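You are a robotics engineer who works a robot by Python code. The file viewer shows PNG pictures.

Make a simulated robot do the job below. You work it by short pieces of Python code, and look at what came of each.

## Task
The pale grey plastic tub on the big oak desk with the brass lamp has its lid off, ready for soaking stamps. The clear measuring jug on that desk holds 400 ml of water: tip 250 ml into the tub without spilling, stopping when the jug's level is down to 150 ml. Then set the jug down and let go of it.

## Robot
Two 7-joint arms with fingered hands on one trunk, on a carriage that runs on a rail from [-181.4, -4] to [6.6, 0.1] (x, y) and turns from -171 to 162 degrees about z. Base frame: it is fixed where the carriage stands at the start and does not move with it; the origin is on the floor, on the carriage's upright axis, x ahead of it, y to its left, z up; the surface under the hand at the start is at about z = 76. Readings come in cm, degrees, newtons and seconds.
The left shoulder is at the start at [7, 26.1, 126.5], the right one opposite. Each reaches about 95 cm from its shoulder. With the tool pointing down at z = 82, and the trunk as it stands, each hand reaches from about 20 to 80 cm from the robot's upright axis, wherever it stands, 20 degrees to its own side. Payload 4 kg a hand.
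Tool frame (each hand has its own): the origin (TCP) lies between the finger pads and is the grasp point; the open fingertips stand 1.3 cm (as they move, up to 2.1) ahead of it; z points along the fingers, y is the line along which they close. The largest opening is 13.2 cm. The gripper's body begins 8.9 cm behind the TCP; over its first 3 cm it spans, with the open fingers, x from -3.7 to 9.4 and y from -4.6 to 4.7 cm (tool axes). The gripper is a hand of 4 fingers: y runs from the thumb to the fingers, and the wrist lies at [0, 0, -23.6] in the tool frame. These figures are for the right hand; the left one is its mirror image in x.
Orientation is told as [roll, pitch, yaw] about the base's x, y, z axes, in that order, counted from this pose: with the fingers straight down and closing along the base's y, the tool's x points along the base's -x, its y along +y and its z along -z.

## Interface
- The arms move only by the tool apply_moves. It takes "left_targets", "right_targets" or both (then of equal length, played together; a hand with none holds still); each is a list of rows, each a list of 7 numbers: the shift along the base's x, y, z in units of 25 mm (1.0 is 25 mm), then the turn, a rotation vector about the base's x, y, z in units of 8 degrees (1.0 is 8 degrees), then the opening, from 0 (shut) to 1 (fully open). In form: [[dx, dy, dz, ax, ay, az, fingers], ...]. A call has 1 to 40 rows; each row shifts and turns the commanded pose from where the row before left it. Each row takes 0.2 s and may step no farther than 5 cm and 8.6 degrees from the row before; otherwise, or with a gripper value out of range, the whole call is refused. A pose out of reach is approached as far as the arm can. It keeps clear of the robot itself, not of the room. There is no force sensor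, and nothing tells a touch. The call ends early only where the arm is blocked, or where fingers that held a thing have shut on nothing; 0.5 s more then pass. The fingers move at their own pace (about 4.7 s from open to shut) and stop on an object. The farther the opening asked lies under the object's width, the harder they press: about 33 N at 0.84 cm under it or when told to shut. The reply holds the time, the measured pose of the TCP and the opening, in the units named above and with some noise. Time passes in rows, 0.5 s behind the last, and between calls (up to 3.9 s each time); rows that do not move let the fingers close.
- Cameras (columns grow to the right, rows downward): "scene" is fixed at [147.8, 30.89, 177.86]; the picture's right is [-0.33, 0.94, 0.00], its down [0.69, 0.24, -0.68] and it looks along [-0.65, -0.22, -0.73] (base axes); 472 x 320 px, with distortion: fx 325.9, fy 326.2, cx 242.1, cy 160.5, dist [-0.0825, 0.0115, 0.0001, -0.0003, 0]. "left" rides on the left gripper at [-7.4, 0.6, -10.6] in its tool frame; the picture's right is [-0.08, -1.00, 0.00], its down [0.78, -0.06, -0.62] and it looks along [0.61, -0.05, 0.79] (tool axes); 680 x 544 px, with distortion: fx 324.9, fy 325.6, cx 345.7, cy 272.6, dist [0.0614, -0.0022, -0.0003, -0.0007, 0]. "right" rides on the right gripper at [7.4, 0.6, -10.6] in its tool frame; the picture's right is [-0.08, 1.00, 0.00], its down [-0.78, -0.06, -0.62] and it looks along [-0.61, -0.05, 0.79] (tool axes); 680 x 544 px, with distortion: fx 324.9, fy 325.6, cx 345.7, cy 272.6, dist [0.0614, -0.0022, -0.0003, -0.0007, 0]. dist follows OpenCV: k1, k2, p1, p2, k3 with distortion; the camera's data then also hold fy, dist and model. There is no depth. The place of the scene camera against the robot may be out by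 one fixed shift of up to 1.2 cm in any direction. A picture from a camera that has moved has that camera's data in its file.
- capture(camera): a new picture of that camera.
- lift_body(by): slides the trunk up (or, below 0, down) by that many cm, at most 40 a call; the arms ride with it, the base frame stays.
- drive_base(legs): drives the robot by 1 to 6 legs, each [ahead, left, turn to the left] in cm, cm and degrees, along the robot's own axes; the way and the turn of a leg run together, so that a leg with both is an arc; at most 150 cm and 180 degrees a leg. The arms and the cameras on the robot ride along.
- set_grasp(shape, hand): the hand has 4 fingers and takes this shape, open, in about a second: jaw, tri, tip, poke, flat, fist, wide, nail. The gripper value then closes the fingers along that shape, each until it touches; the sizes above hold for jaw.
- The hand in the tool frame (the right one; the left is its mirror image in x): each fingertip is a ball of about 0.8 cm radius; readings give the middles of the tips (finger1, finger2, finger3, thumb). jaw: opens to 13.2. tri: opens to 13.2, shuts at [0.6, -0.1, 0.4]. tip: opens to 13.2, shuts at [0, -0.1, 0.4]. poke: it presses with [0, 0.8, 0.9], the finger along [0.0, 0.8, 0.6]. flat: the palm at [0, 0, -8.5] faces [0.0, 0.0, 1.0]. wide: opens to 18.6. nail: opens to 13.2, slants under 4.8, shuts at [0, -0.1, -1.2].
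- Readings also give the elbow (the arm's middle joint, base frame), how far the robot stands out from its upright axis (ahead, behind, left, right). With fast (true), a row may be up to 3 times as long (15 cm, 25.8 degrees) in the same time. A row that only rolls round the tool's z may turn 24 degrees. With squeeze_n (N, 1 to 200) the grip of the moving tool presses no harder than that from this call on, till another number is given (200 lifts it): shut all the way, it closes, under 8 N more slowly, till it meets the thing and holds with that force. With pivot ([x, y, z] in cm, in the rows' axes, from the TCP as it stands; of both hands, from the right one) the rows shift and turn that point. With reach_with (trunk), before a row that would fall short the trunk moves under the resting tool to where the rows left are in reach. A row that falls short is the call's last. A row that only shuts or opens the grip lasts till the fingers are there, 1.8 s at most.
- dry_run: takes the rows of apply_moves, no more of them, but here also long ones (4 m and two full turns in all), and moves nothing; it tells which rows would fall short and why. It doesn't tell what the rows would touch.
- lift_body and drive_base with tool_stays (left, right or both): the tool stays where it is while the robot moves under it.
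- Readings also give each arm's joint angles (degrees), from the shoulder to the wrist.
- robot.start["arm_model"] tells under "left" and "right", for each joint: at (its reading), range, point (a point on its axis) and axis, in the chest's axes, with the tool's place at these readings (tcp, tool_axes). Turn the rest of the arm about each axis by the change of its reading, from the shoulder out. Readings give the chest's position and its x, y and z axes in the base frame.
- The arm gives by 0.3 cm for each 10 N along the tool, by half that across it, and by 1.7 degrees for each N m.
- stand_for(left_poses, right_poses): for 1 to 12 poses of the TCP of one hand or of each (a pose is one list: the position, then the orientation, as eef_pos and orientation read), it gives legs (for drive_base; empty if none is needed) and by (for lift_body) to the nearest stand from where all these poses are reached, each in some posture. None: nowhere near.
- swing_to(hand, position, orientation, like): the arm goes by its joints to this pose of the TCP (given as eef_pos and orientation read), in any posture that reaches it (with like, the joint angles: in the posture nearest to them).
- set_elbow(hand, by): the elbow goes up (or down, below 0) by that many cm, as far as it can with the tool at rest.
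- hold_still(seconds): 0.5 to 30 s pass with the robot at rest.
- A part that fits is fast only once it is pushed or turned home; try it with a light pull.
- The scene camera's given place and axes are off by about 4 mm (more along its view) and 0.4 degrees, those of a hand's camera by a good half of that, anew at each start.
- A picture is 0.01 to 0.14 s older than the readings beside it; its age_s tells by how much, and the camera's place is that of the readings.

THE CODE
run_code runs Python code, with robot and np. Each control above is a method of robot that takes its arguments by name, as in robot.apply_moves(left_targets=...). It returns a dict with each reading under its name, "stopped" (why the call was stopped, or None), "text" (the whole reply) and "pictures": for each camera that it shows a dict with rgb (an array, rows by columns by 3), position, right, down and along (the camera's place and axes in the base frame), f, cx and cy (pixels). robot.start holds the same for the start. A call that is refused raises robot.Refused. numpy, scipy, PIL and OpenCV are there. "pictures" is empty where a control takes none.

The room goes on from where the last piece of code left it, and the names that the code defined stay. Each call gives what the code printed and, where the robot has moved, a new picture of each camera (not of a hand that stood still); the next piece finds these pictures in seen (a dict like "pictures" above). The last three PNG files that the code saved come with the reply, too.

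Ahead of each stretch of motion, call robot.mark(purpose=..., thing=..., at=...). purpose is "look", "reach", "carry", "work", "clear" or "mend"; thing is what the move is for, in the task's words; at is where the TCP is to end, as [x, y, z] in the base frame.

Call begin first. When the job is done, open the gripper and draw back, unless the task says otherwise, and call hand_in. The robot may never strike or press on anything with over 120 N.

Request:
begin()

```text
The code runs in /workdir/runs/start0.
time_s: 0.0
left_eef_pos: [52.49, 55.39, 104.7]
left_orientation: [0.1, 0.0, 0.2]
left_gripper_width: 13.17
left_shape: jaw
left_fingertips: [[-2.29, 7.42, 0.43], [0.0, 7.38, 0.53], [2.27, 7.39, 0.54], [-0.01, -7.62, 0.38]]
left_joint angles: [83.6, 74.7, -78.5, 79.3, -92.6, 94.9, -85.5]
left_elbow: [19.88, 61.14, 125.9]
right_eef_pos: [51.64, -35.59, 111.79]
right_orientation: [0.0, 0.0, 0.0]
right_gripper_width: 13.18
right_shape: jaw
right_fingertips: [[2.16, 7.4, 0.44], [0.04, 7.37, 0.49], [-2.32, 7.43, 0.51], [-0.05, -7.5, 0.36]]
right_joint angles: [77.9, 58.4, -58.6, 96.9, -94.1, 111.6, 126.0]
right_elbow: [28.87, -56.48, 123.4]
trunk travel left (down, up): [-74.2, 19.8]
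robot x, y, heading: [-0.3, -0.24, -0.2]
stands out: [62.4, 202.6, 68.7, 64.4]
chest position: [-0.1, 0.0, 126.35]
chest axes: [[1.0, 0.0, 0.0], [0.0, 1.0, 0.0], [0.0, 0.0, 1.0]]
at 0 s; pictures: scene, right, left
```

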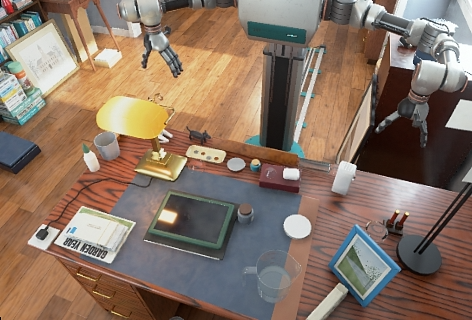

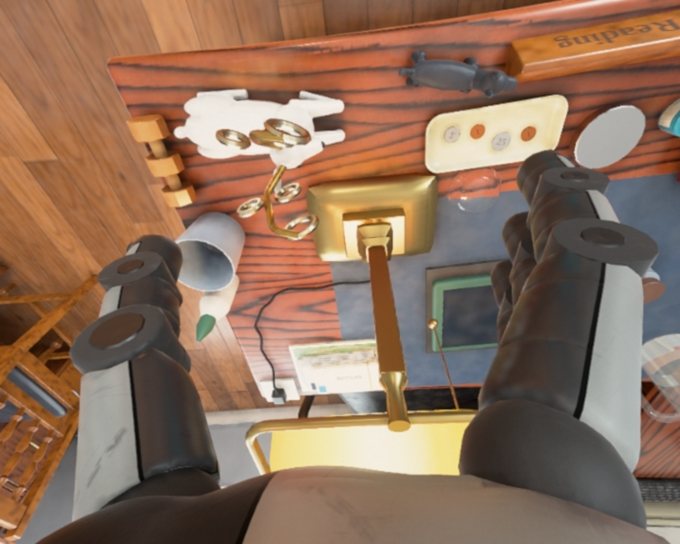

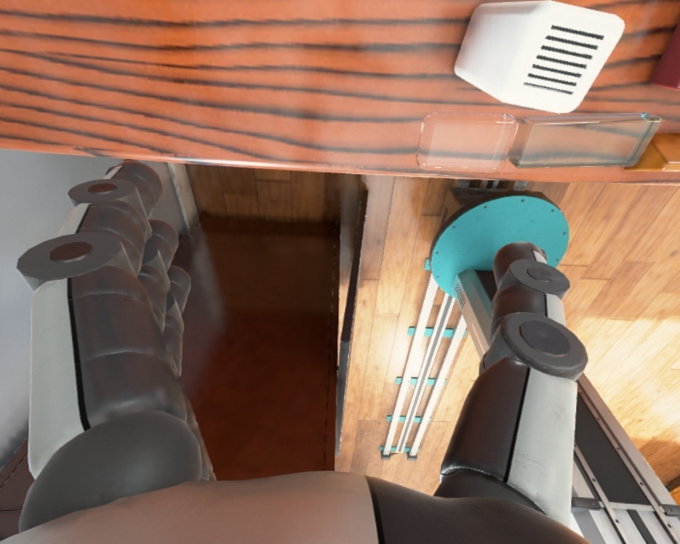

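```python
from PIL import Image
import cv2
print(robot.start.keys())
for k,v in robot.start.items():
    if k not in('pictures','text'): print(k,v)
P=robot.start['pictures']
for k,p in P.items():
    print(k,{a:b for a,b in p.items() if a!='rgb'})
im=Image.fromarray(P['scene']['rgb'])
im.resize((472*3,320*3),Image.LANCZOS).save('scene3.png')
im.crop((220,200,340,320)).resize((960,960),Image.LANCZOS).save('jug.png')
im.crop((60,90,200,200)).resize((1120,880),Image.LANCZOS).save('tub.png')
```

```text
dict_keys(['stopped', 'text', 'time_s', 'left_eef_pos', 'left_orientation', 'left_gripper_width', 'left_shape', 'left_fingertips', 'left_joint angles', 'left_elbow', 'right_eef_pos', 'right_orientation', 'right_gripper_width', 'right_shape', 'right_fingertips', 'right_joint angles', 'right_elbow', 'trunk travel left (down, up)', 'robot x, y, heading', 'stands out', 'chest position', 'chest axes', 'pictures', 'arm_model'])
stopped None
time_s 0.0
left_eef_pos [52.49, 55.39, 104.7]
left_orientation [0.1, 0.0, 0.2]
left_gripper_width 13.17
left_shape jaw
left_fingertips [[-2.29, 7.42, 0.43], [0.0, 7.38, 0.53], [2.27, 7.39, 0.54], [-0.01, -7.62, 0.38]]
left_joint angles [83.6, 74.7, -78.5, 79.3, -92.6, 94.9, -85.5]
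left_elbow [19.88, 61.14, 125.9]
right_eef_pos [51.64, -35.59, 111.79]
right_orientation [0.0, 0.0, 0.0]
right_gripper_width 13.18
right_shape jaw
right_fingertips [[2.16, 7.4, 0.44], [0.04, 7.37, 0.49], [-2.32, 7.43, 0.51], [-0.05, -7.5, 0.36]]
right_joint angles [77.9, 58.4, -58.6, 96.9, -94.1, 111.6, 126.0]
right_elbow [28.87, -56.48, 123.4]
trunk travel left (down, up) [-74.2, 19.8]
robot x, y, heading [-0.3, -0.24, -0.2]
stands out [62.4, 202.6, 68.7, 64.4]
chest position [-0.1, 0.0, 126.35]
chest axes [[1.0, 0.0, 0.0], [0.0, 1.0, 0.0], [0.0, 0.0, 1.0]]
arm_model {'left': {'at': [83.59, 74.66, -78.48, 79.34, -92.65, 94.92, -85.55], 'range': [[-66.0, 170.0], [-23.0, 147.0], [-147.0, 147.0], [2.0, 144.0], [-164.0, 164.0], [-115.0, 115.0], [-172.0, 172.0]], 'point': [[7.0, 18.79, 0.0], [7.0, 26.1, 0.0], [9.94, 36.88, -0.33], [19.81, 61.22, -0.81], [30.56, 63.53, -0.05], [52.39, 55.36, 1.88], [52.39, 55.36, -3.62]], 'axis': [[0.0, -1.0, 0.0], [0.1117, 0.0, 0.9937], [-0.2629, -0.9644, 0.0295], [0.0819, -0.0528, -0.9952], [-0.9934, 0.0764, -0.0858], [0.0767, 0.9971, -0.0002], [0.0, 0.0002, 1.0]], 'slides': [False, False, False, False, False, False, False], 'tcp': [52.39, 55.36, -21.75], 'tool_axes': [[-1.0, -0.001, 0.0], [-0.001, 1.0, -0.0002], [0.0, -0.0002, -1.0]]}, 'right': {'at': [77.95, 58.36, -58.59, 96.91, -94.05, 111.63, 126.02], 'range': [[-66.0, 170.0], [-23.0, 147.0], [-147.0, 147.0], [2.0, 144.0], [-164.0, 164.0], [-115.0, 115.0], [-172.0, 172.0]], 'point': [[7.0, -18.8, 0.0], [7.0, -26.11, 0.0], [12.74, -35.62, -1.23], [28.68, -56.42, -2.96], [38.54, -53.12, 0.73], [51.62, -35.6, 9.01], [51.62, -35.6, 3.51]], 'axis': [[0.0, -1.0, 0.0], [-0.2088, 0.0, -0.978], [0.5131, -0.8513, -0.1096], [-0.2558, -0.2735, 0.9273], [0.7517, 0.5469, 0.3686], [-0.5883, 0.8086, 0.0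], [0.0001, 0.0, -1.0]], 'slides': [False, False, False, False, False, False, False], 'tcp': [51.62, -35.6, -14.62], 'tool_axes': [[-1.0, -0.0002, -0.0001], [-0.0002, 1.0, 0.0], [0.0001, 0.0, -1.0]]}}
scene {'position': array([147.8 ,  30.89, 177.86]), 'right': array([-0.3275,  0.9448,  0.    ]), 'down': array([ 0.6884,  0.2386, -0.6849]), 'along': array([-0.6471, -0.2243, -0.7286]), 'f': 325.9, 'cx': 242.1, 'cy': 160.5, 'fy': 326.2, 'dist': array([-0.0825,  0.0115,  0.0001, -0.0003,  0.    ]), 'model': 'radial', 'age_s': 0.098}
right {'position': array([ 44.31, -34.84, 122.34]), 'right': array([ 7.650e-02,  9.971e-01, -5.000e-04]), 'down': array([ 0.7855, -0.06  ,  0.6158]), 'along': array([ 0.614 , -0.0475, -0.7879]), 'f': 324.9, 'cx': 345.7, 'cy': 272.6, 'fy': 325.6, 'dist': array([ 0.0614, -0.0022, -0.0003, -0.0007,  0.    ]), 'model': 'radial', 'age_s': 0.099}
left {'position': array([ 59.84,  55.98, 115.21]), 'right': array([ 8.030e-02, -9.967e-01,  3.000e-04]), 'down': array([-0.7852, -0.0631,  0.6161]), 'along': array([-0.6141, -0.0497, -0.7877]), 'f': 324.9, 'cx': 345.7, 'cy': 272.6, 'fy': 325.6, 'dist': array([ 0.0614, -0.0022, -0.0003, -0.0007,  0.    ]), 'model': 'radial', 'age_s': 0.092}
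at 0 s; pictures: scene3.png, jug.png, tub.png
```

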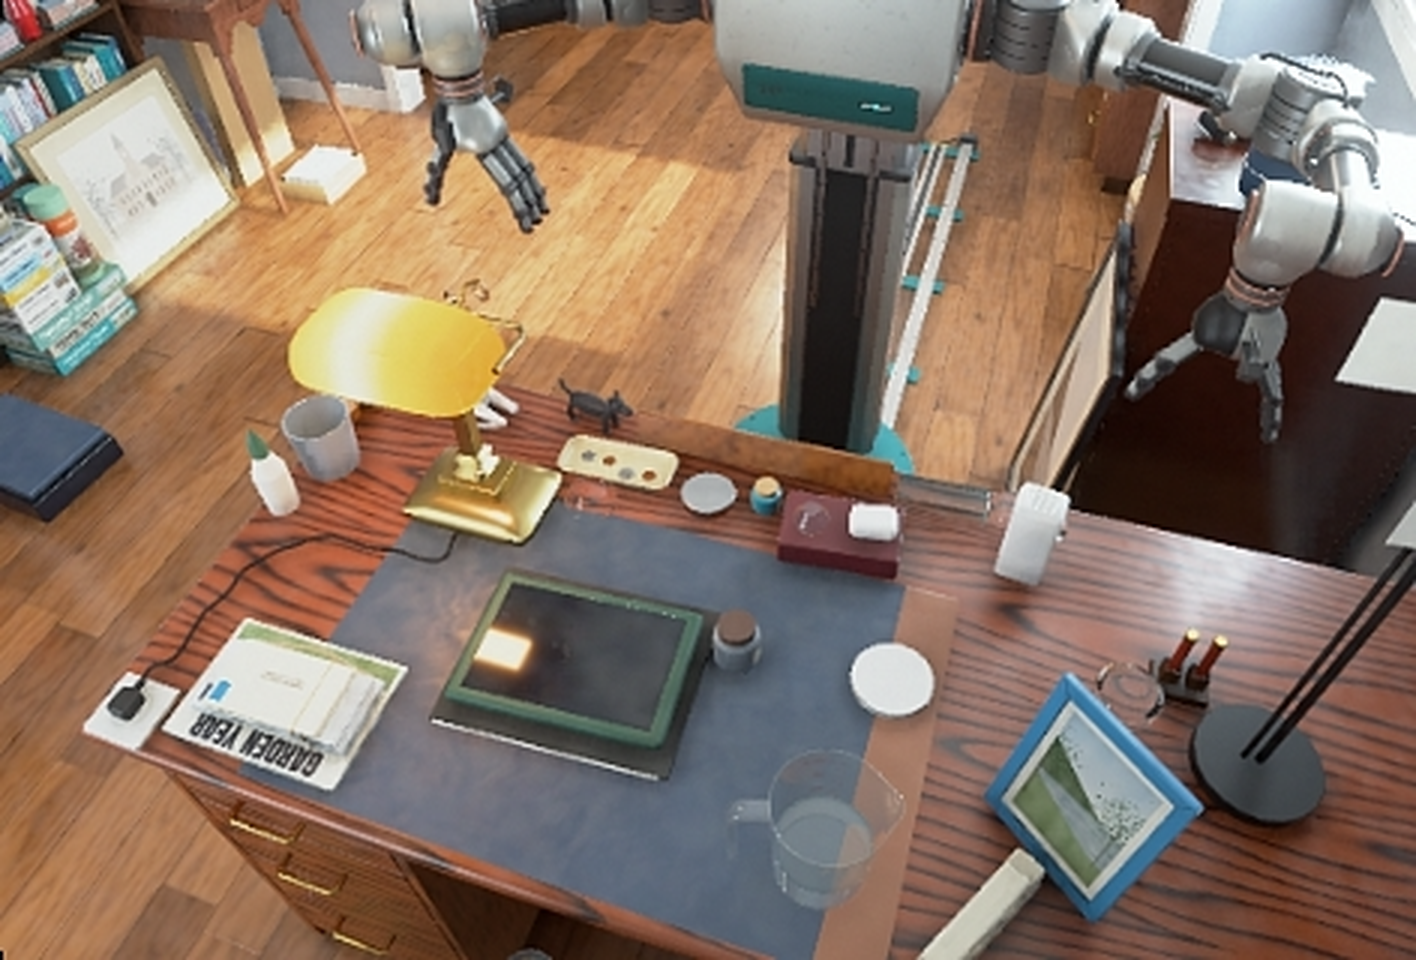

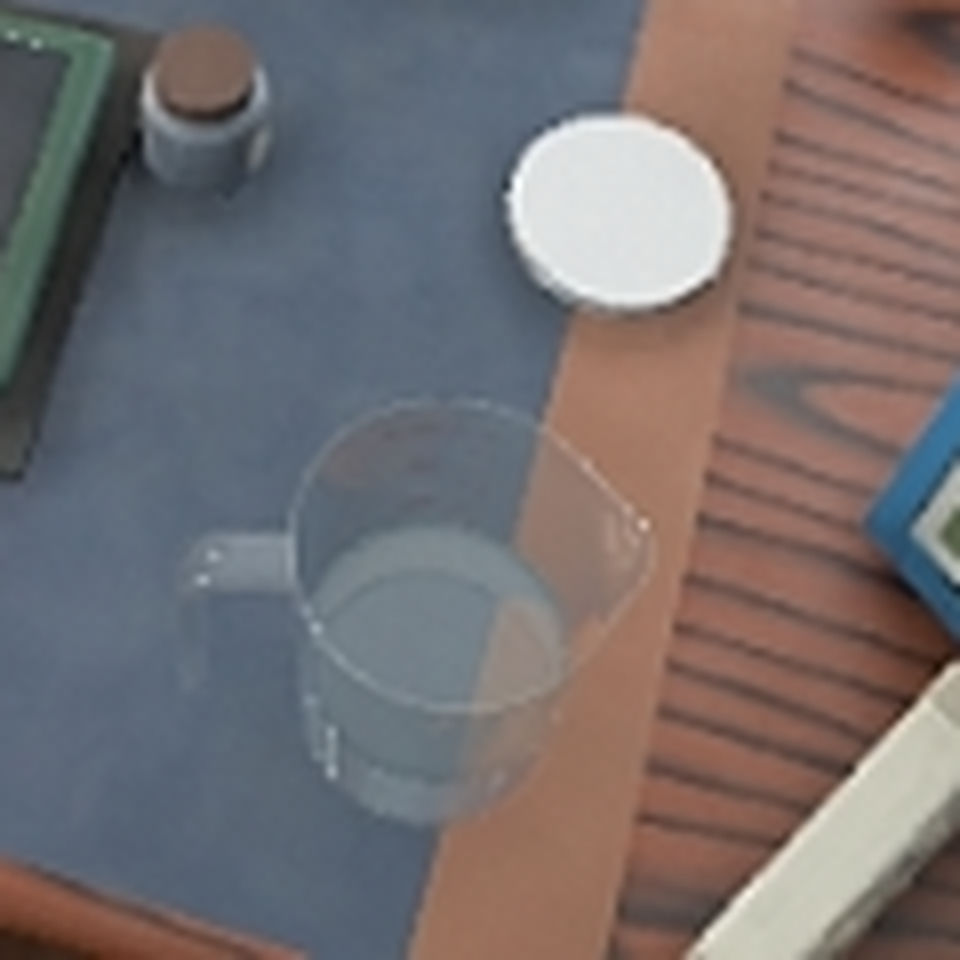

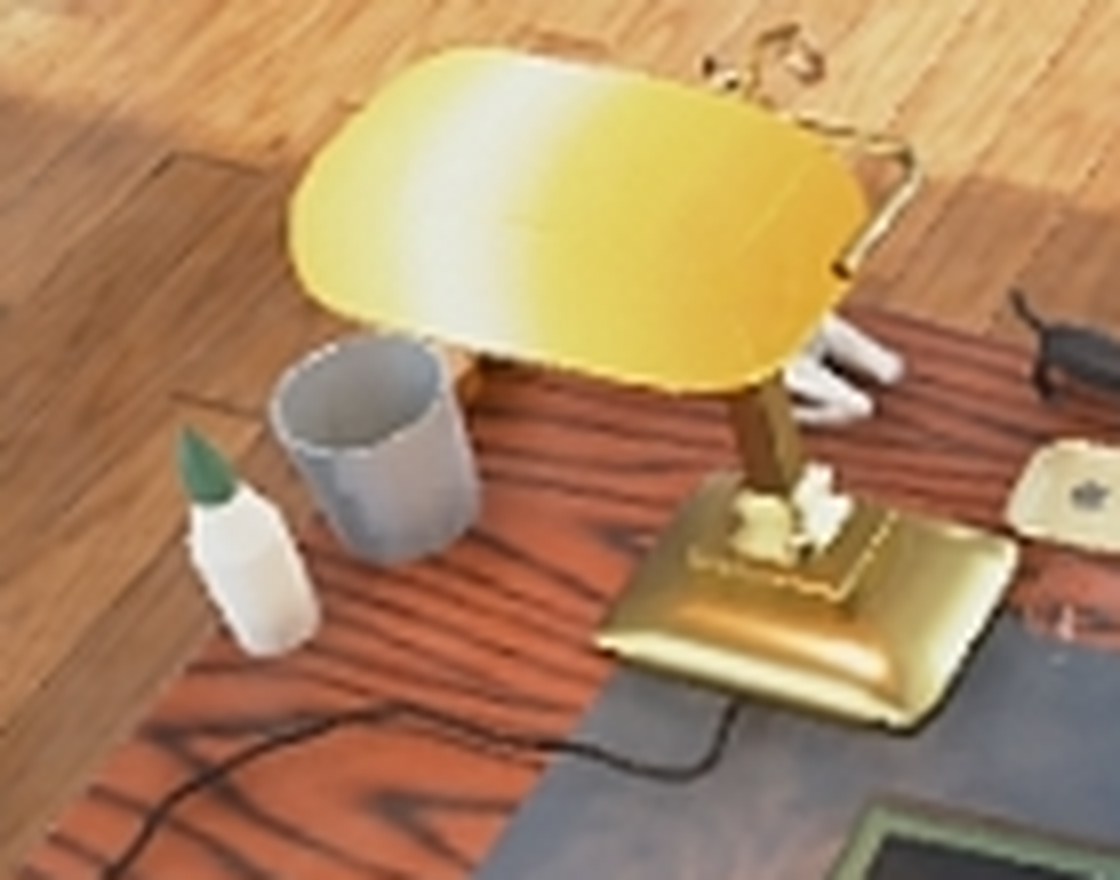

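```python
def K(p): return np.array([[p['f'],0,p['cx']],[0,p['fy'],p['cy']],[0,0,1.]])
def ray(p,u,v):
    x=cv2.undistortPoints(np.array([[[u,v]]],float),K(p),np.array(p['dist'],float))[0,0]
    d=np.array(p['right'])*x[0]+np.array(p['down'])*x[1]+np.array(p['along'])
    return np.array(p['position'],float),d/np.linalg.norm(d)
def atz(p,u,v,z):
    o,d=ray(p,u,v); return o+d*(z-o[2])/d[2]
def proj(p,X):
    X=np.atleast_2d(np.array(X,float))-p['position']
    Rm=np.array([p['right'],p['down'],p['along']])
    c=X@Rm.T
    uv,_=cv2.projectPoints(c,np.zeros(3),np.zeros(3),K(p),np.array(p['dist'],float))
    return uv[:,0]
def tri(*obs):
    A=np.zeros((3,3));b=np.zeros(3);rs=[]
    for p,u,v in obs:
        o,d=ray(p,u,v);M=np.eye(3)-np.outer(d,d);A+=M;b+=M@o;rs.append((o,M))
    X=np.linalg.solve(A,b)
    return X.round(2),[round(float(np.linalg.norm(M@(X-o))),2) for o,M in rs]
from PIL import ImageDraw
def crop(p,box,s,name,step=10,pts=None,enh=False):
    a=p['rgb'] if isinstance(p,dict) else p
    im=Image.fromarray(np.clip(a,0,255).astype(np.uint8)).crop(box)
    if enh:
        from PIL import ImageOps
        im=ImageOps.autocontrast(im,cutoff=0.5)
    im=im.resize(((box[2]-box[0])*s,(box[3]-box[1])*s),Image.BICUBIC)
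    d=ImageDraw.Draw(im)
    if step:
        for u in range((box[0]//step+1)*step,box[2],step):
            x=(u-box[0]+.5)*s; d.line([(x,0),(x,8)],fill=(255,255,0)); d.text((x+2,8),str(u),fill=(255,255,0))
            for v in range((box[1]//step+1)*step,box[3],step):
                y=(v-box[1]+.5)*s; d.ellipse([x-1,y-1,x+1,y+1],fill=(0,255,0))
        for v in range((box[1]//step+1)*step,box[3],step):
            y=(v-box[1]+.5)*s; d.line([(0,y),(8,y)],fill=(255,255,0)); d.text((10,y-5),str(v),fill=(255,255,0))
    if pts is not None:
        for u,v in pts:
            x=(u-box[0]+.5)*s;y=(v-box[1]+.5)*s; d.ellipse([x-1.5,y-1.5,x+1.5,y+1.5],fill=(255,0,0))
    im.save(name)
def avg(cam,n=8):
    ps=[robot.capture(camera=cam) for i in range(n)]
    ps=[q['pictures'][cam] for q in ps]
    p=dict(ps[0]); p['rgb']=np.mean([q['rgb'].astype(float) for q in ps],0)
    for k in('position','right','down','along'): p[k]=np.mean([q[k] for q in ps],0)
    return p
S0=avg('scene',12);R0=avg('right',6)
crop(R0,(140,180,300,360),6,'a.png')
crop(S0,(70,115,140,185),14,'b.png')
crop(S0,(230,235,315,315),12,'c.png',enh=True)
r=robot.capture(camera='scene');print(r['text'])
```

```text
taken
at 0 s; pictures: a.png, b.png, c.png
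```

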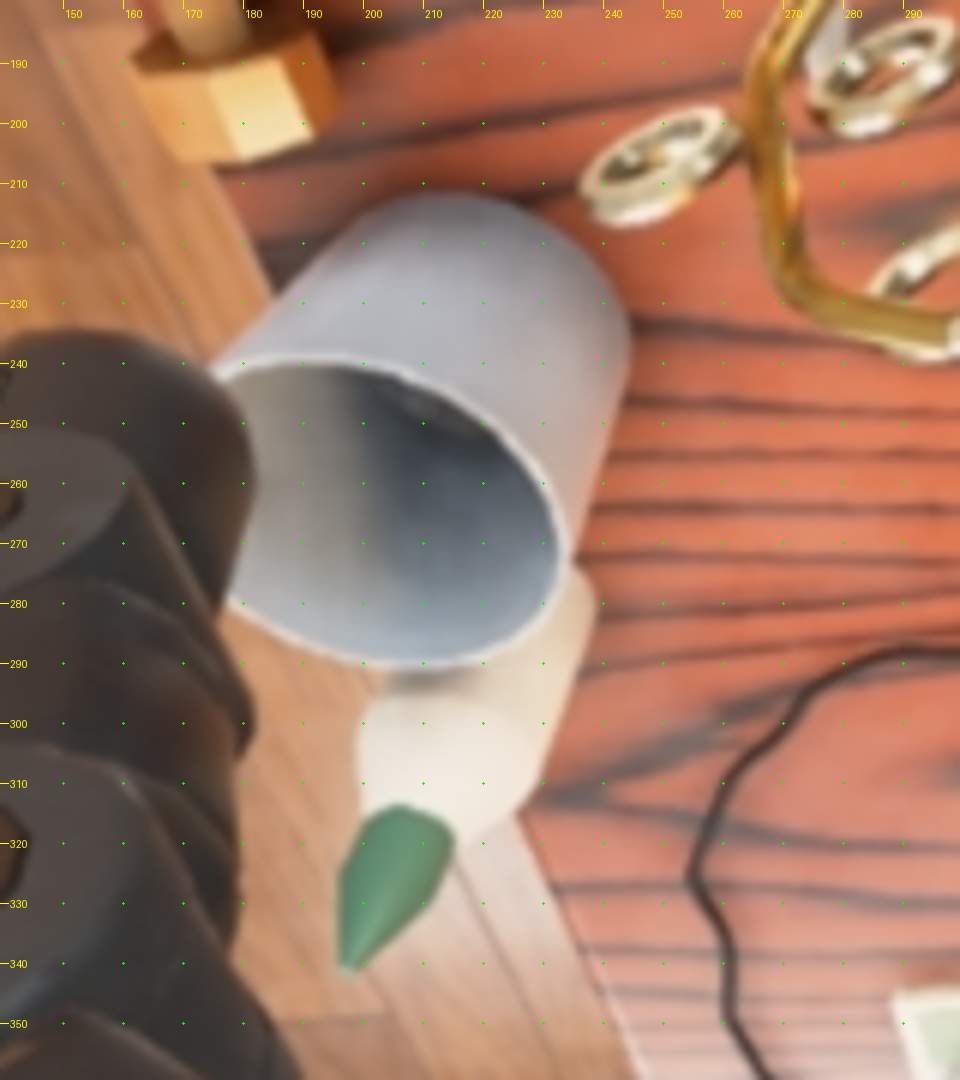

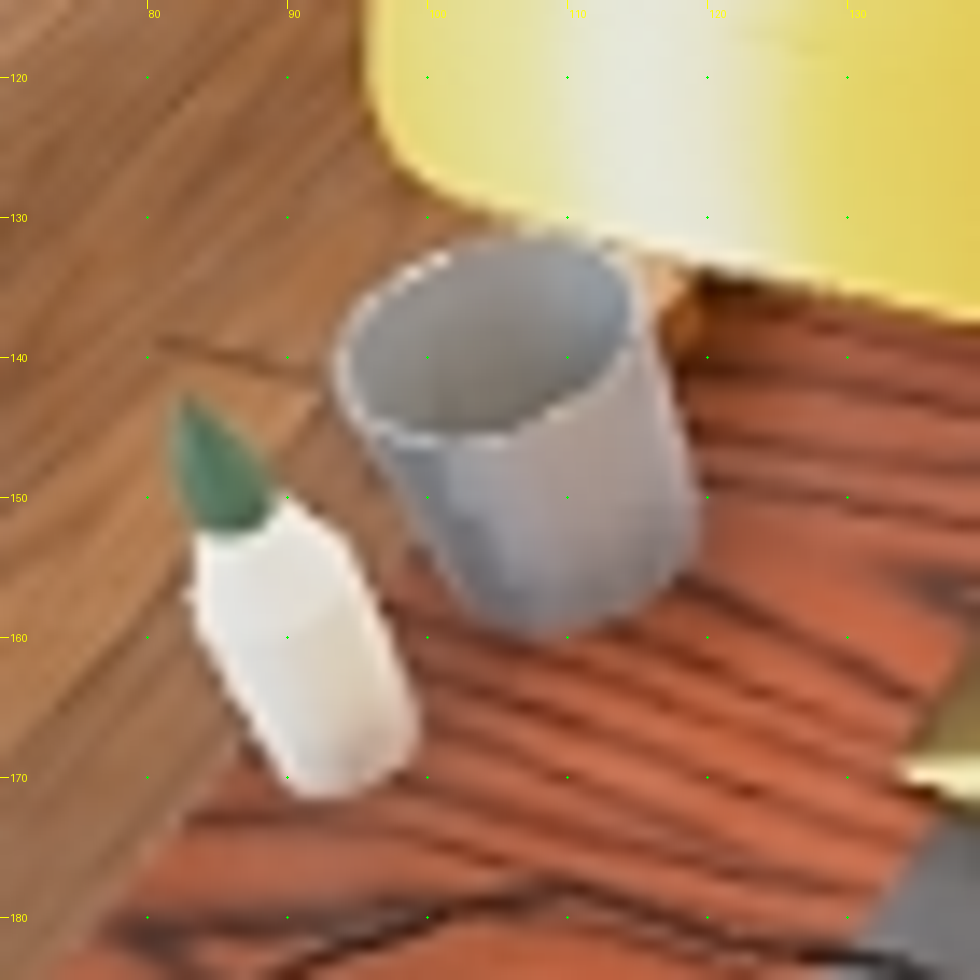

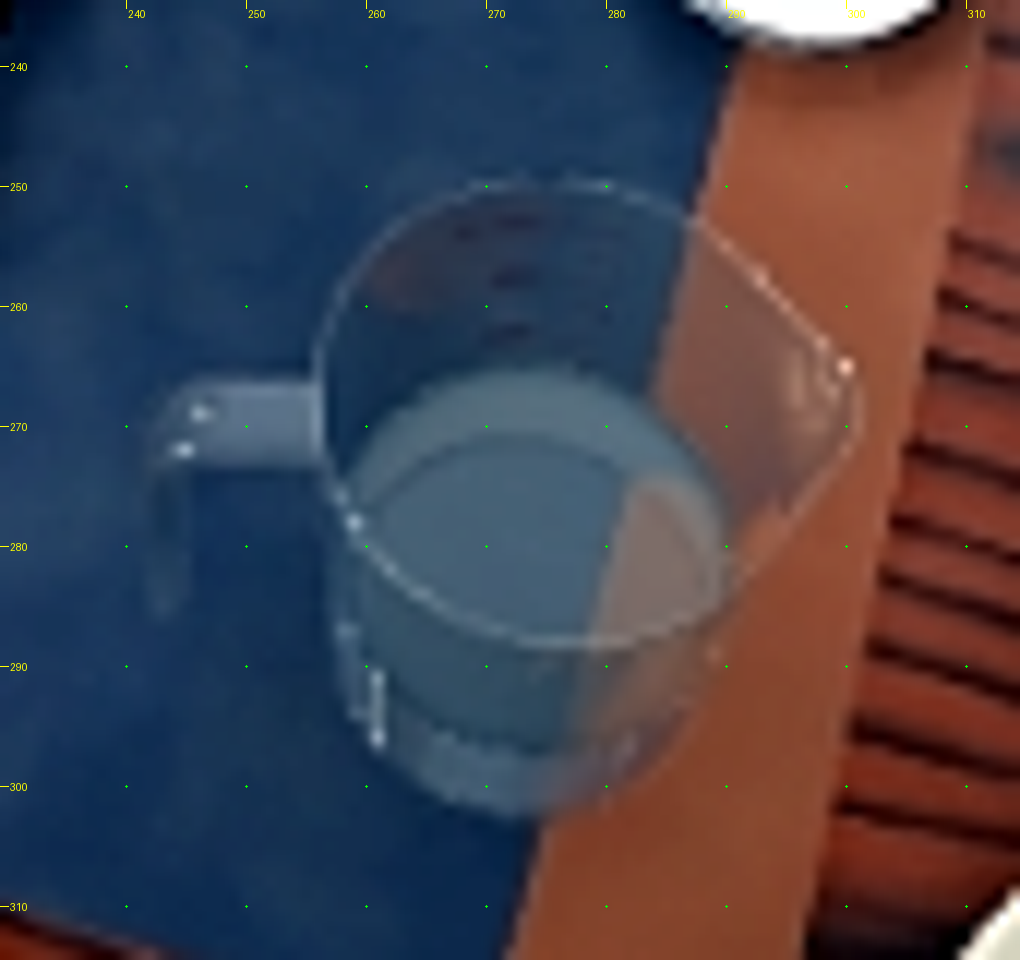

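```python
from scipy.optimize import least_squares
print('glue tip',tri((S0,82.7,142.7),(R0,197.5,341)))
rimR=[(177,242),(185,240),(195,239.5),(205,241.3),(215,245.5),(224,252),(231,261),(233.5,271),(231,280),(222,288),(210,290.7),(200,290),(190,287),(179,281)]
rimS=[(93.8,140.5),(95.5,136.8),(99,134),(104,131.8),(109,131.2),(113.5,132.8),(115.2,136.3),(113.8,140),(110,143.4),(105,145.7),(100,146.1),(96,144.6)]
def circ(pts):
    pts=np.array(pts)[:,:2];A=np.c_[2*pts,np.ones(len(pts))];s=np.linalg.lstsq(A,(pts**2).sum(1),rcond=None)[0]
    r=np.sqrt(s[2]+s[0]**2+s[1]**2);return s[:2].round(2),round(r,2),round(np.std(np.linalg.norm(pts-s[:2],axis=1)),3)
for z in (84,85,86,87,88):
    print(z,circ([atz(R0,u,v,z) for u,v in rimR]),circ([atz(S0,u,v,z) for u,v in rimS]))
botR=[(199,217),(206,212.5),(215,211.2),(225,213),(235,219),(242,227),(245,235)]
botS=[(101,155.5),(104,159),(108,160.4),(113,159.3),(117,156.5),(119.5,152.5)]
for z in (75,76,77): print(z,circ([atz(R0,u,v,z) for u,v in botR]),circ([atz(S0,u,v,z) for u,v in botS]))
jr=[(256,266),(258,259),(263,253),(270,250),(278,249.8),(285,251.8),(257.5,275),(262,281.7),(268,286),(277,288),(284,287.2)]
jb=[(259,293),(262,298),(267,301.5),(273,302.7),(280,301),(285,297)]
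for z in (76,): print(circ([atz(S0,u,v,z) for u,v in jb]))
for z in (86,88,89,90,91,92): print(z,circ([atz(S0,u,v,z) for u,v in jr]),atz(S0,301.3,268.5,z),atz(S0,256,269.7,z),atz(S0,243,269.7,z))
print('coins',tri((S0,196,152),(R0,451,134)),tri((S0,216.5,158.3),(R0,528,133)))
crop(R0,(600,300,680,440),7,'a.png')
crop(R0,(0,0,680,544),2,'b.png',step=50)
crop(S0,(60,70,260,260),6,'c.png',step=20)
```

```text
glue tip (array([ 81.02, -59.88,  89.6 ]), [0.11, 0.11])
84 (array([ 71.46, -58.2 ]), np.float64(4.68), np.float64(0.044)) (array([ 71.53, -57.96]), np.float64(4.57), np.float64(0.097))
85 (array([ 70.75, -57.59]), np.float64(4.56), np.float64(0.043)) (array([ 72.34, -57.01]), np.float64(4.52), np.float64(0.096))
86 (array([ 70.05, -56.98]), np.float64(4.44), np.float64(0.042)) (array([ 73.15, -56.06]), np.float64(4.47), np.float64(0.095))
87 (array([ 69.34, -56.37]), np.float64(4.31), np.float64(0.041)) (array([ 73.96, -55.12]), np.float64(4.42), np.float64(0.094))
88 (array([ 68.63, -55.76]), np.float64(4.19), np.float64(0.039)) (array([ 74.78, -54.17]), np.float64(4.37), np.float64(0.093))
75 (array([ 71.21, -57.94]), np.float64(3.97), np.float64(0.022)) (array([ 71.78, -57.92]), np.float64(4.05), np.float64(0.112))
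76 (array([ 70.64, -57.45]), np.float64(3.89), np.float64(0.021)) (array([ 72.52, -57.06]), np.float64(4.01), np.float64(0.111))
77 (array([ 70.07, -56.96]), np.float64(3.81), np.float64(0.021)) (array([ 73.26, -56.2 ]), np.float64(3.97), np.float64(0.11))
(array([106.49,  26.8 ]), np.float64(4.67), np.float64(0.035))
86 (array([104.33,  26.6 ]), np.float64(6.11), np.float64(0.039)) [102.09605824  33.70542654  86.        ] [106.79137722  21.03839219  86.        ] [108.04762718  17.39615207  86.        ]
88 (array([105.27,  26.7 ]), np.float64(5.97), np.float64(0.038)) [103.09113644  33.64412834  88.        ] [107.6842277   21.25288397  88.        ] [108.91312626  17.68994367  88.        ]
89 (array([105.75,  26.74]), np.float64(5.91), np.float64(0.037)) [103.58867554  33.61347923  89.        ] [108.13065295  21.36012987  89.        ] [109.3458758   17.83683947  89.        ]
90 (array([106.22,  26.79]), np.float64(5.84), np.float64(0.037)) [104.08621464  33.58283013  90.        ] [108.57707819  21.46737576  90.        ] [109.77862534  17.98373526  90.        ]
91 (array([106.69,  26.84]), np.float64(5.77), np.float64(0.037)) [104.58375374  33.55218103  91.        ] [109.02350343  21.57462166  91.        ] [110.21137488  18.13063106  91.        ]
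92 (array([107.17,  26.88]), np.float64(5.71), np.float64(0.036)) [105.08129284  33.52153193  92.        ] [109.46992867  21.68186755  92.        ] [110.64412443  18.27752686  92.        ]
coins (array([ 58.34, -21.63,  75.19]), [0.14, 0.14]) (array([ 59.12, -11.5 ,  75.41]), [0.12, 0.12])
at 0 s; pictures: a.png, b.png, c.png
```

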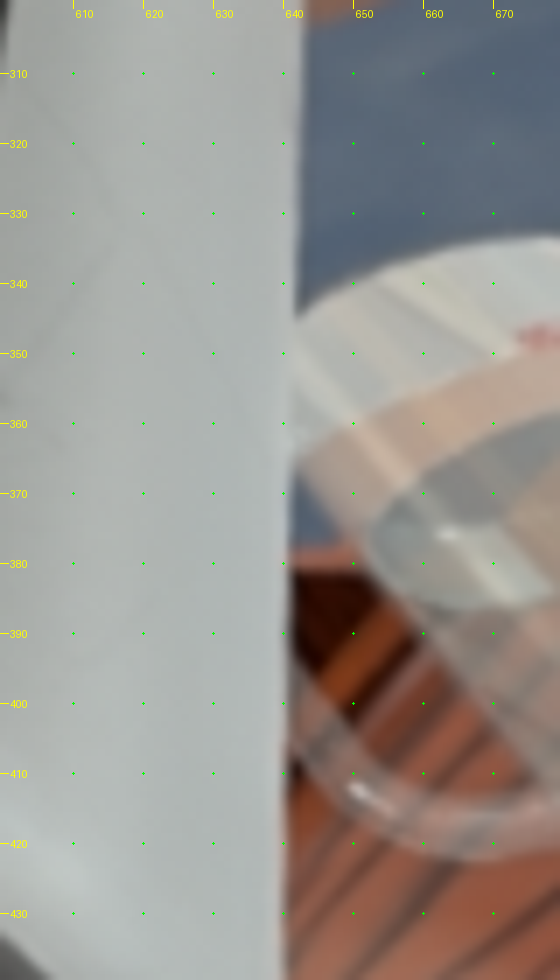

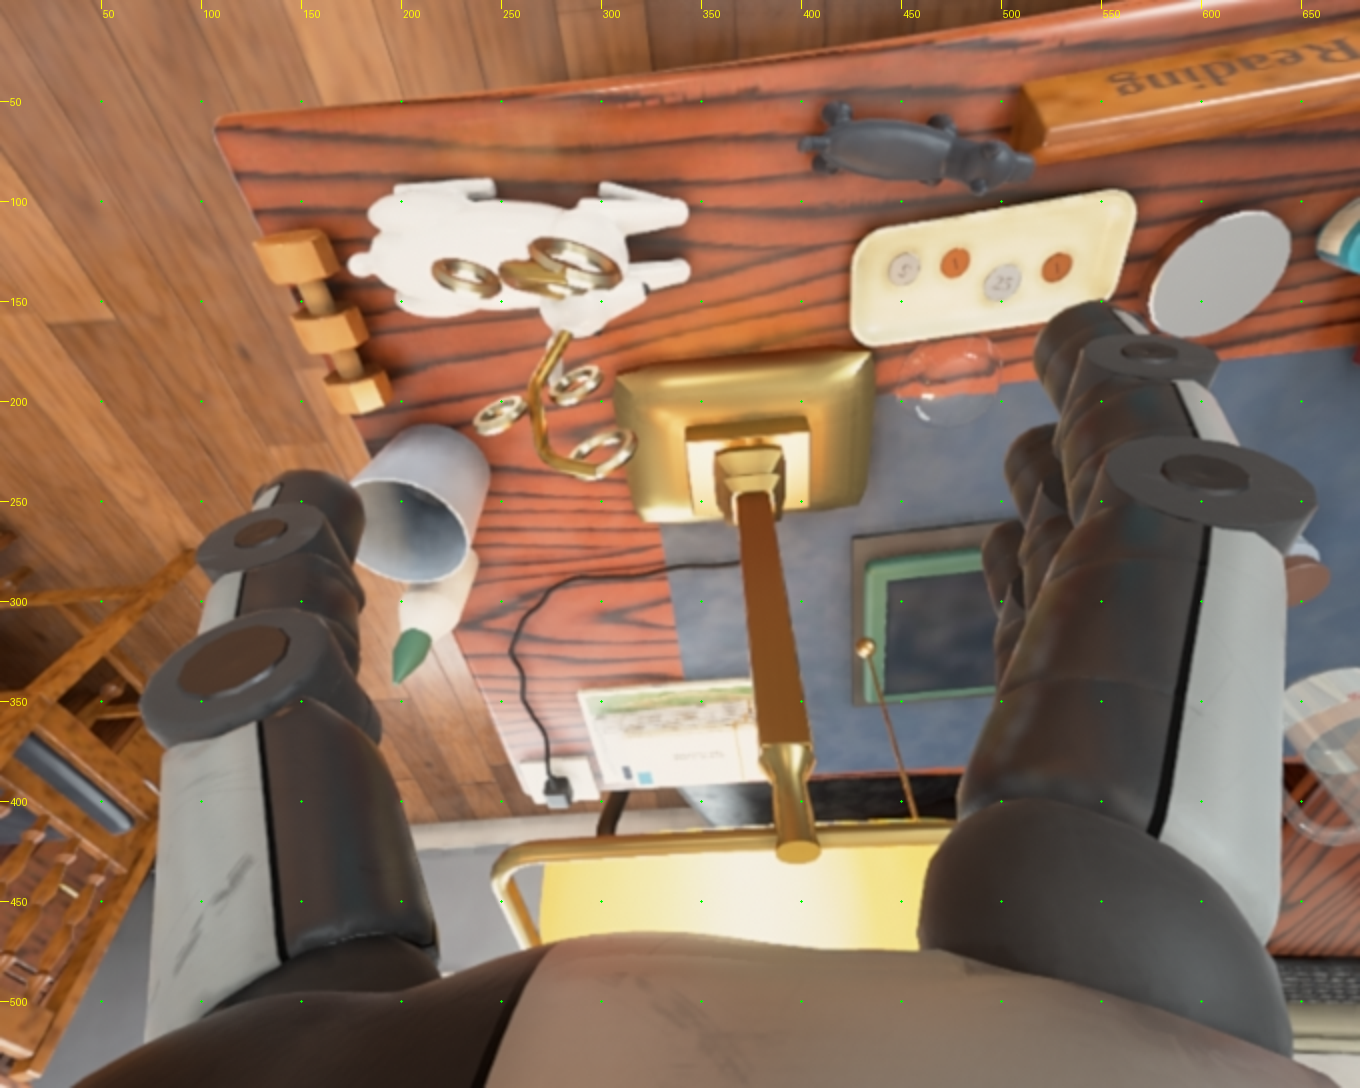

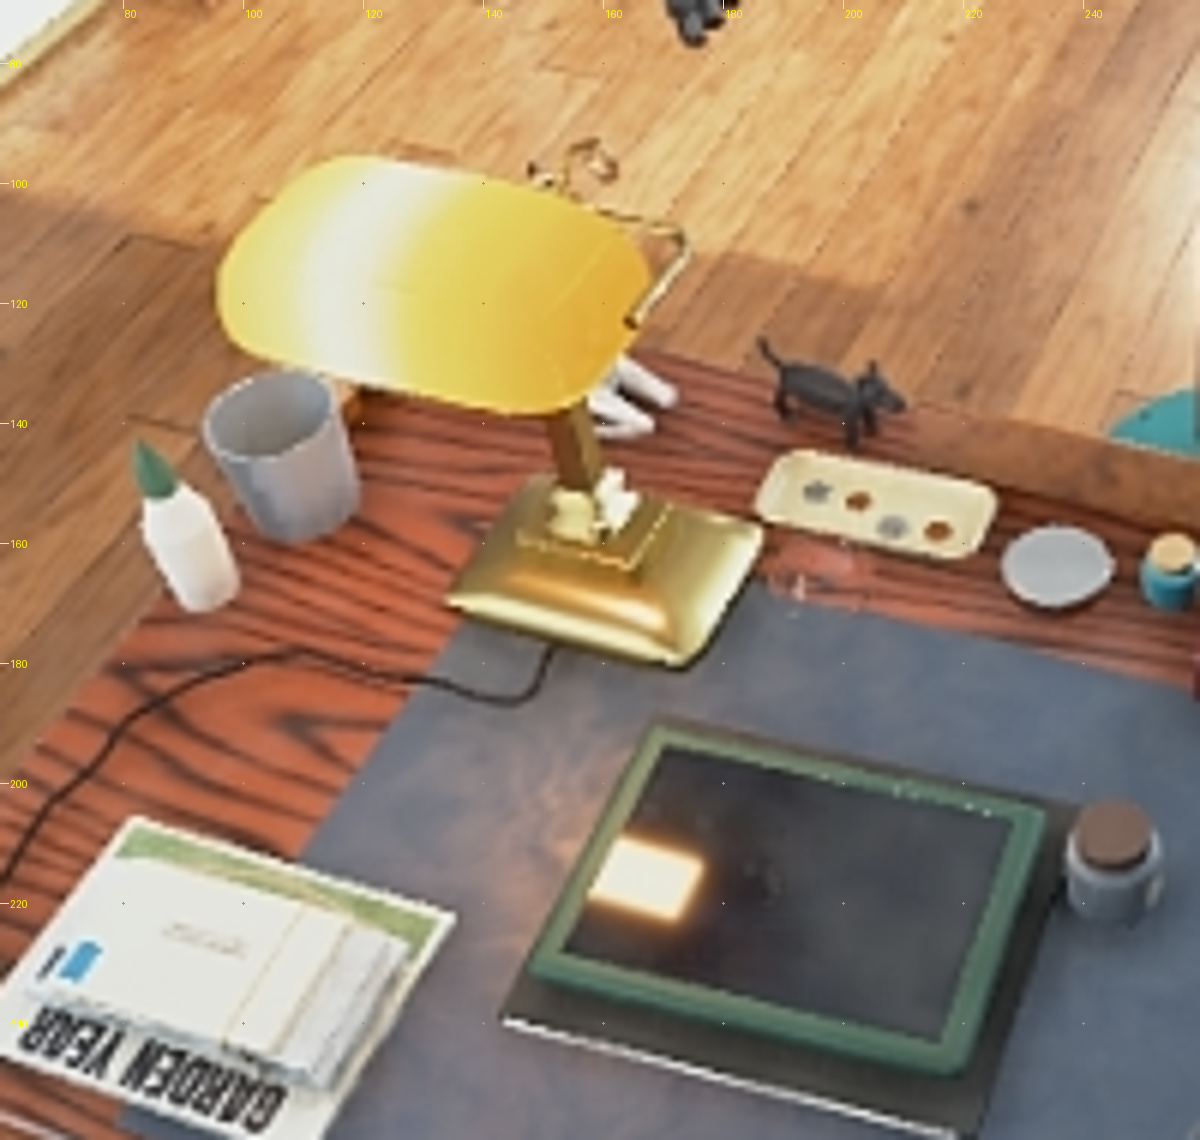

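```python
from scipy.spatial.transform import Rotation as Rot
RB=np.diag([-1.,1,-1])
def o2R(o): return Rot.from_euler('xyz',o,degrees=True).as_matrix()@RB
def R2o(R): return Rot.from_matrix(R@RB.T).as_euler('xyz',degrees=True)
st=robot.start
Rr=o2R(st['right_orientation']);pr=np.array(st['right_eef_pos'])
def toolpt(p,u,v,x,R=Rr,t=pr):
    o,d=ray(p,u,v);o=R.T@(o-t);d=R.T@d;return (o+d*(x-o[0])/d[0]).round(2)
for n,u,v,x in [('f tip',541,176,2.3),('f dip',573,176,3.3),('f pip',603,237,3.35),('f mcp',560,470,2.3),('t tip',156,260,0),('t ip',130,267,1.05),('t mp',117,329,1.1),('t base',160,490,0)]:
    print(n,toolpt(R0,u,v,x))
print('finger inner edge',[toolpt(R0,u,v,2.3) for u,v in [(517,178),(527,215),(524,245),(508,290),(492,340),(479,400),(460,460)]])
print('finger outer edge',[toolpt(R0,u,v,2.6) for u,v in [(572,165),(608,178),(618,220),(657,250),(641,280),(641,400)]])
print('thumb inner edge',[toolpt(R0,u,v,0) for u,v in [(182,260),(181,300),(179,335),(190,362),(203,405),(218,470)]])
print('thumb outer edge',[toolpt(R0,u,v,0.3) for u,v in [(128,248),(98,275),(100,310),(71,352),(80,372),(73,510)]])
print('lamp yoke corner',atz(S0,173.5,109,110))
print('ring',tri((S0,158,96),(R0,287,132)),tri((S0,158,96),(R0,302,227)),tri((S0,149,99),(R0,233,139)))
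print('lamp base corners',tri((S0,186,158),(R0,436,176)),tri((S0,134,169.5),(R0,322,260)))
print('deer foot',tri((S0,171,136),(R0,342,106)))
print('ink top',tri((S0,245,208.5),(R0,648,290)))
for n,u,v,z in [('lid',297.3,226.5,76.5),('lid edge',311,226.5,76.5),('disc',236,164,75.5),('disc e',245,164,75.5),('speaker',340,190,75),('frame',365,305,75),('frame2',329,265,75),('blk lamp',419,254,76),('book',262,185,75),('book',298,192,75),('desk far edge',230,311,75),('desk far edge',30,243,75),('desk near',400,178,75)]:
    print(n,atz(S0,u,v,z).round(1))
for n,u,v,z in [('corner',107,60,75),('edge',226,316,75),('wood',147,128,77),('wood',178,195,77)]: print(n,atz(R0,u,v,z).round(1))
L0=avg('left',4)
crop(S0,(300,0,472,200),5,'a.png',step=20)
crop(L0,(0,0,680,544),2,'b.png',step=50)
crop(S0,(100,0,220,90),10,'c.png',step=10)
```

```text
f tip [2.3  7.21 0.71]
f dip [ 3.3   6.67 -1.71]
f pip [ 3.35  5.62 -4.79]
f mcp [ 2.3   3.22 -8.62]
t tip [ 0.   -7.59  0.45]
t ip [ 1.05 -7.12 -1.46]
t mp [ 1.1  -5.88 -4.41]
t base [ 0.   -3.56 -7.87]
finger inner edge [array([2.3 , 6.42, 0.72]), array([ 2.3 ,  5.68, -1.89]), array([ 2.3 ,  4.98, -3.39]), array([ 2.3 ,  3.95, -5.07]), array([ 2.3 ,  3.13, -6.43]), array([ 2.3 ,  2.51, -7.62]), array([ 2.3 ,  1.97, -8.49])]
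finger outer edge [array([2.6 , 8.11, 0.69]), array([ 2.6 ,  8.5 , -0.55]), array([ 2.6 ,  7.29, -3.  ]), array([ 2.6 ,  7.24, -4.35]), array([ 2.6 ,  6.31, -5.3 ]), array([ 2.6 ,  4.6 , -7.83])]
thumb inner edge [array([-0.  , -6.49,  0.33]), array([ 0.  , -5.54, -2.13]), array([ 0.  , -4.94, -3.74]), array([ 0.  , -4.19, -4.78]), array([ 0.  , -3.35, -6.1 ]), array([ 0.  , -2.49, -7.57])]
thumb outer edge [array([ 0.3 , -8.87,  1.01]), array([ 0.3 , -9.02, -0.78]), array([ 0.3 , -7.78, -2.72]), array([ 0.3 , -7.55, -4.4 ]), array([ 0.3 , -6.84, -5.11]), array([ 0.3 , -4.88, -8.2 ])]
lamp yoke corner [ 72.57971788 -19.70665843 110.        ]
ring (array([ 51.16, -40.21,  96.06]), [0.41, 0.41]) (array([ 56.16, -38.18, 100.35]), [1.07, 1.07]) (array([ 51.84, -45.  ,  93.88]), [0.19, 0.19])
lamp base corners (array([ 63.8 , -23.5 ,  76.14]), [0.39, 0.39]) (array([ 77.27, -41.64,  76.14]), [0.09, 0.09])
deer foot (array([ 53.57, -36.26,  76.29]), [0.28, 0.28])
ink top (array([83.64, 10.13, 81.3 ]), [0.4, 0.4])
lid [82.1 29.2 76.5]
lid edge [80.5 33.9 76.5]
disc [59.7 -2.4 75.5]
disc e [58.4  1.2 75.5]
speaker [58.9 41.8 75. ]
frame [102.3  55.7  75. ]
frame2 [92.4 42.7 75. ]
blk lamp [79.2 72.  76. ]
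book [66.7 11.3 75. ]
book [65.4 25.9 75. ]
desk far edge [117.3  16.4  75. ]
desk far edge [120.2 -59.8  75. ]
desk near [44.2 65.3 75. ]
corner [ 47.3 -63.4  75. ]
edge [ 90.5 -62.9  75. ]
wood [ 54.3 -61.2  77. ]
wood [ 63.4 -61.   77. ]
at 0 s; pictures: a.png, b.png, c.png
```

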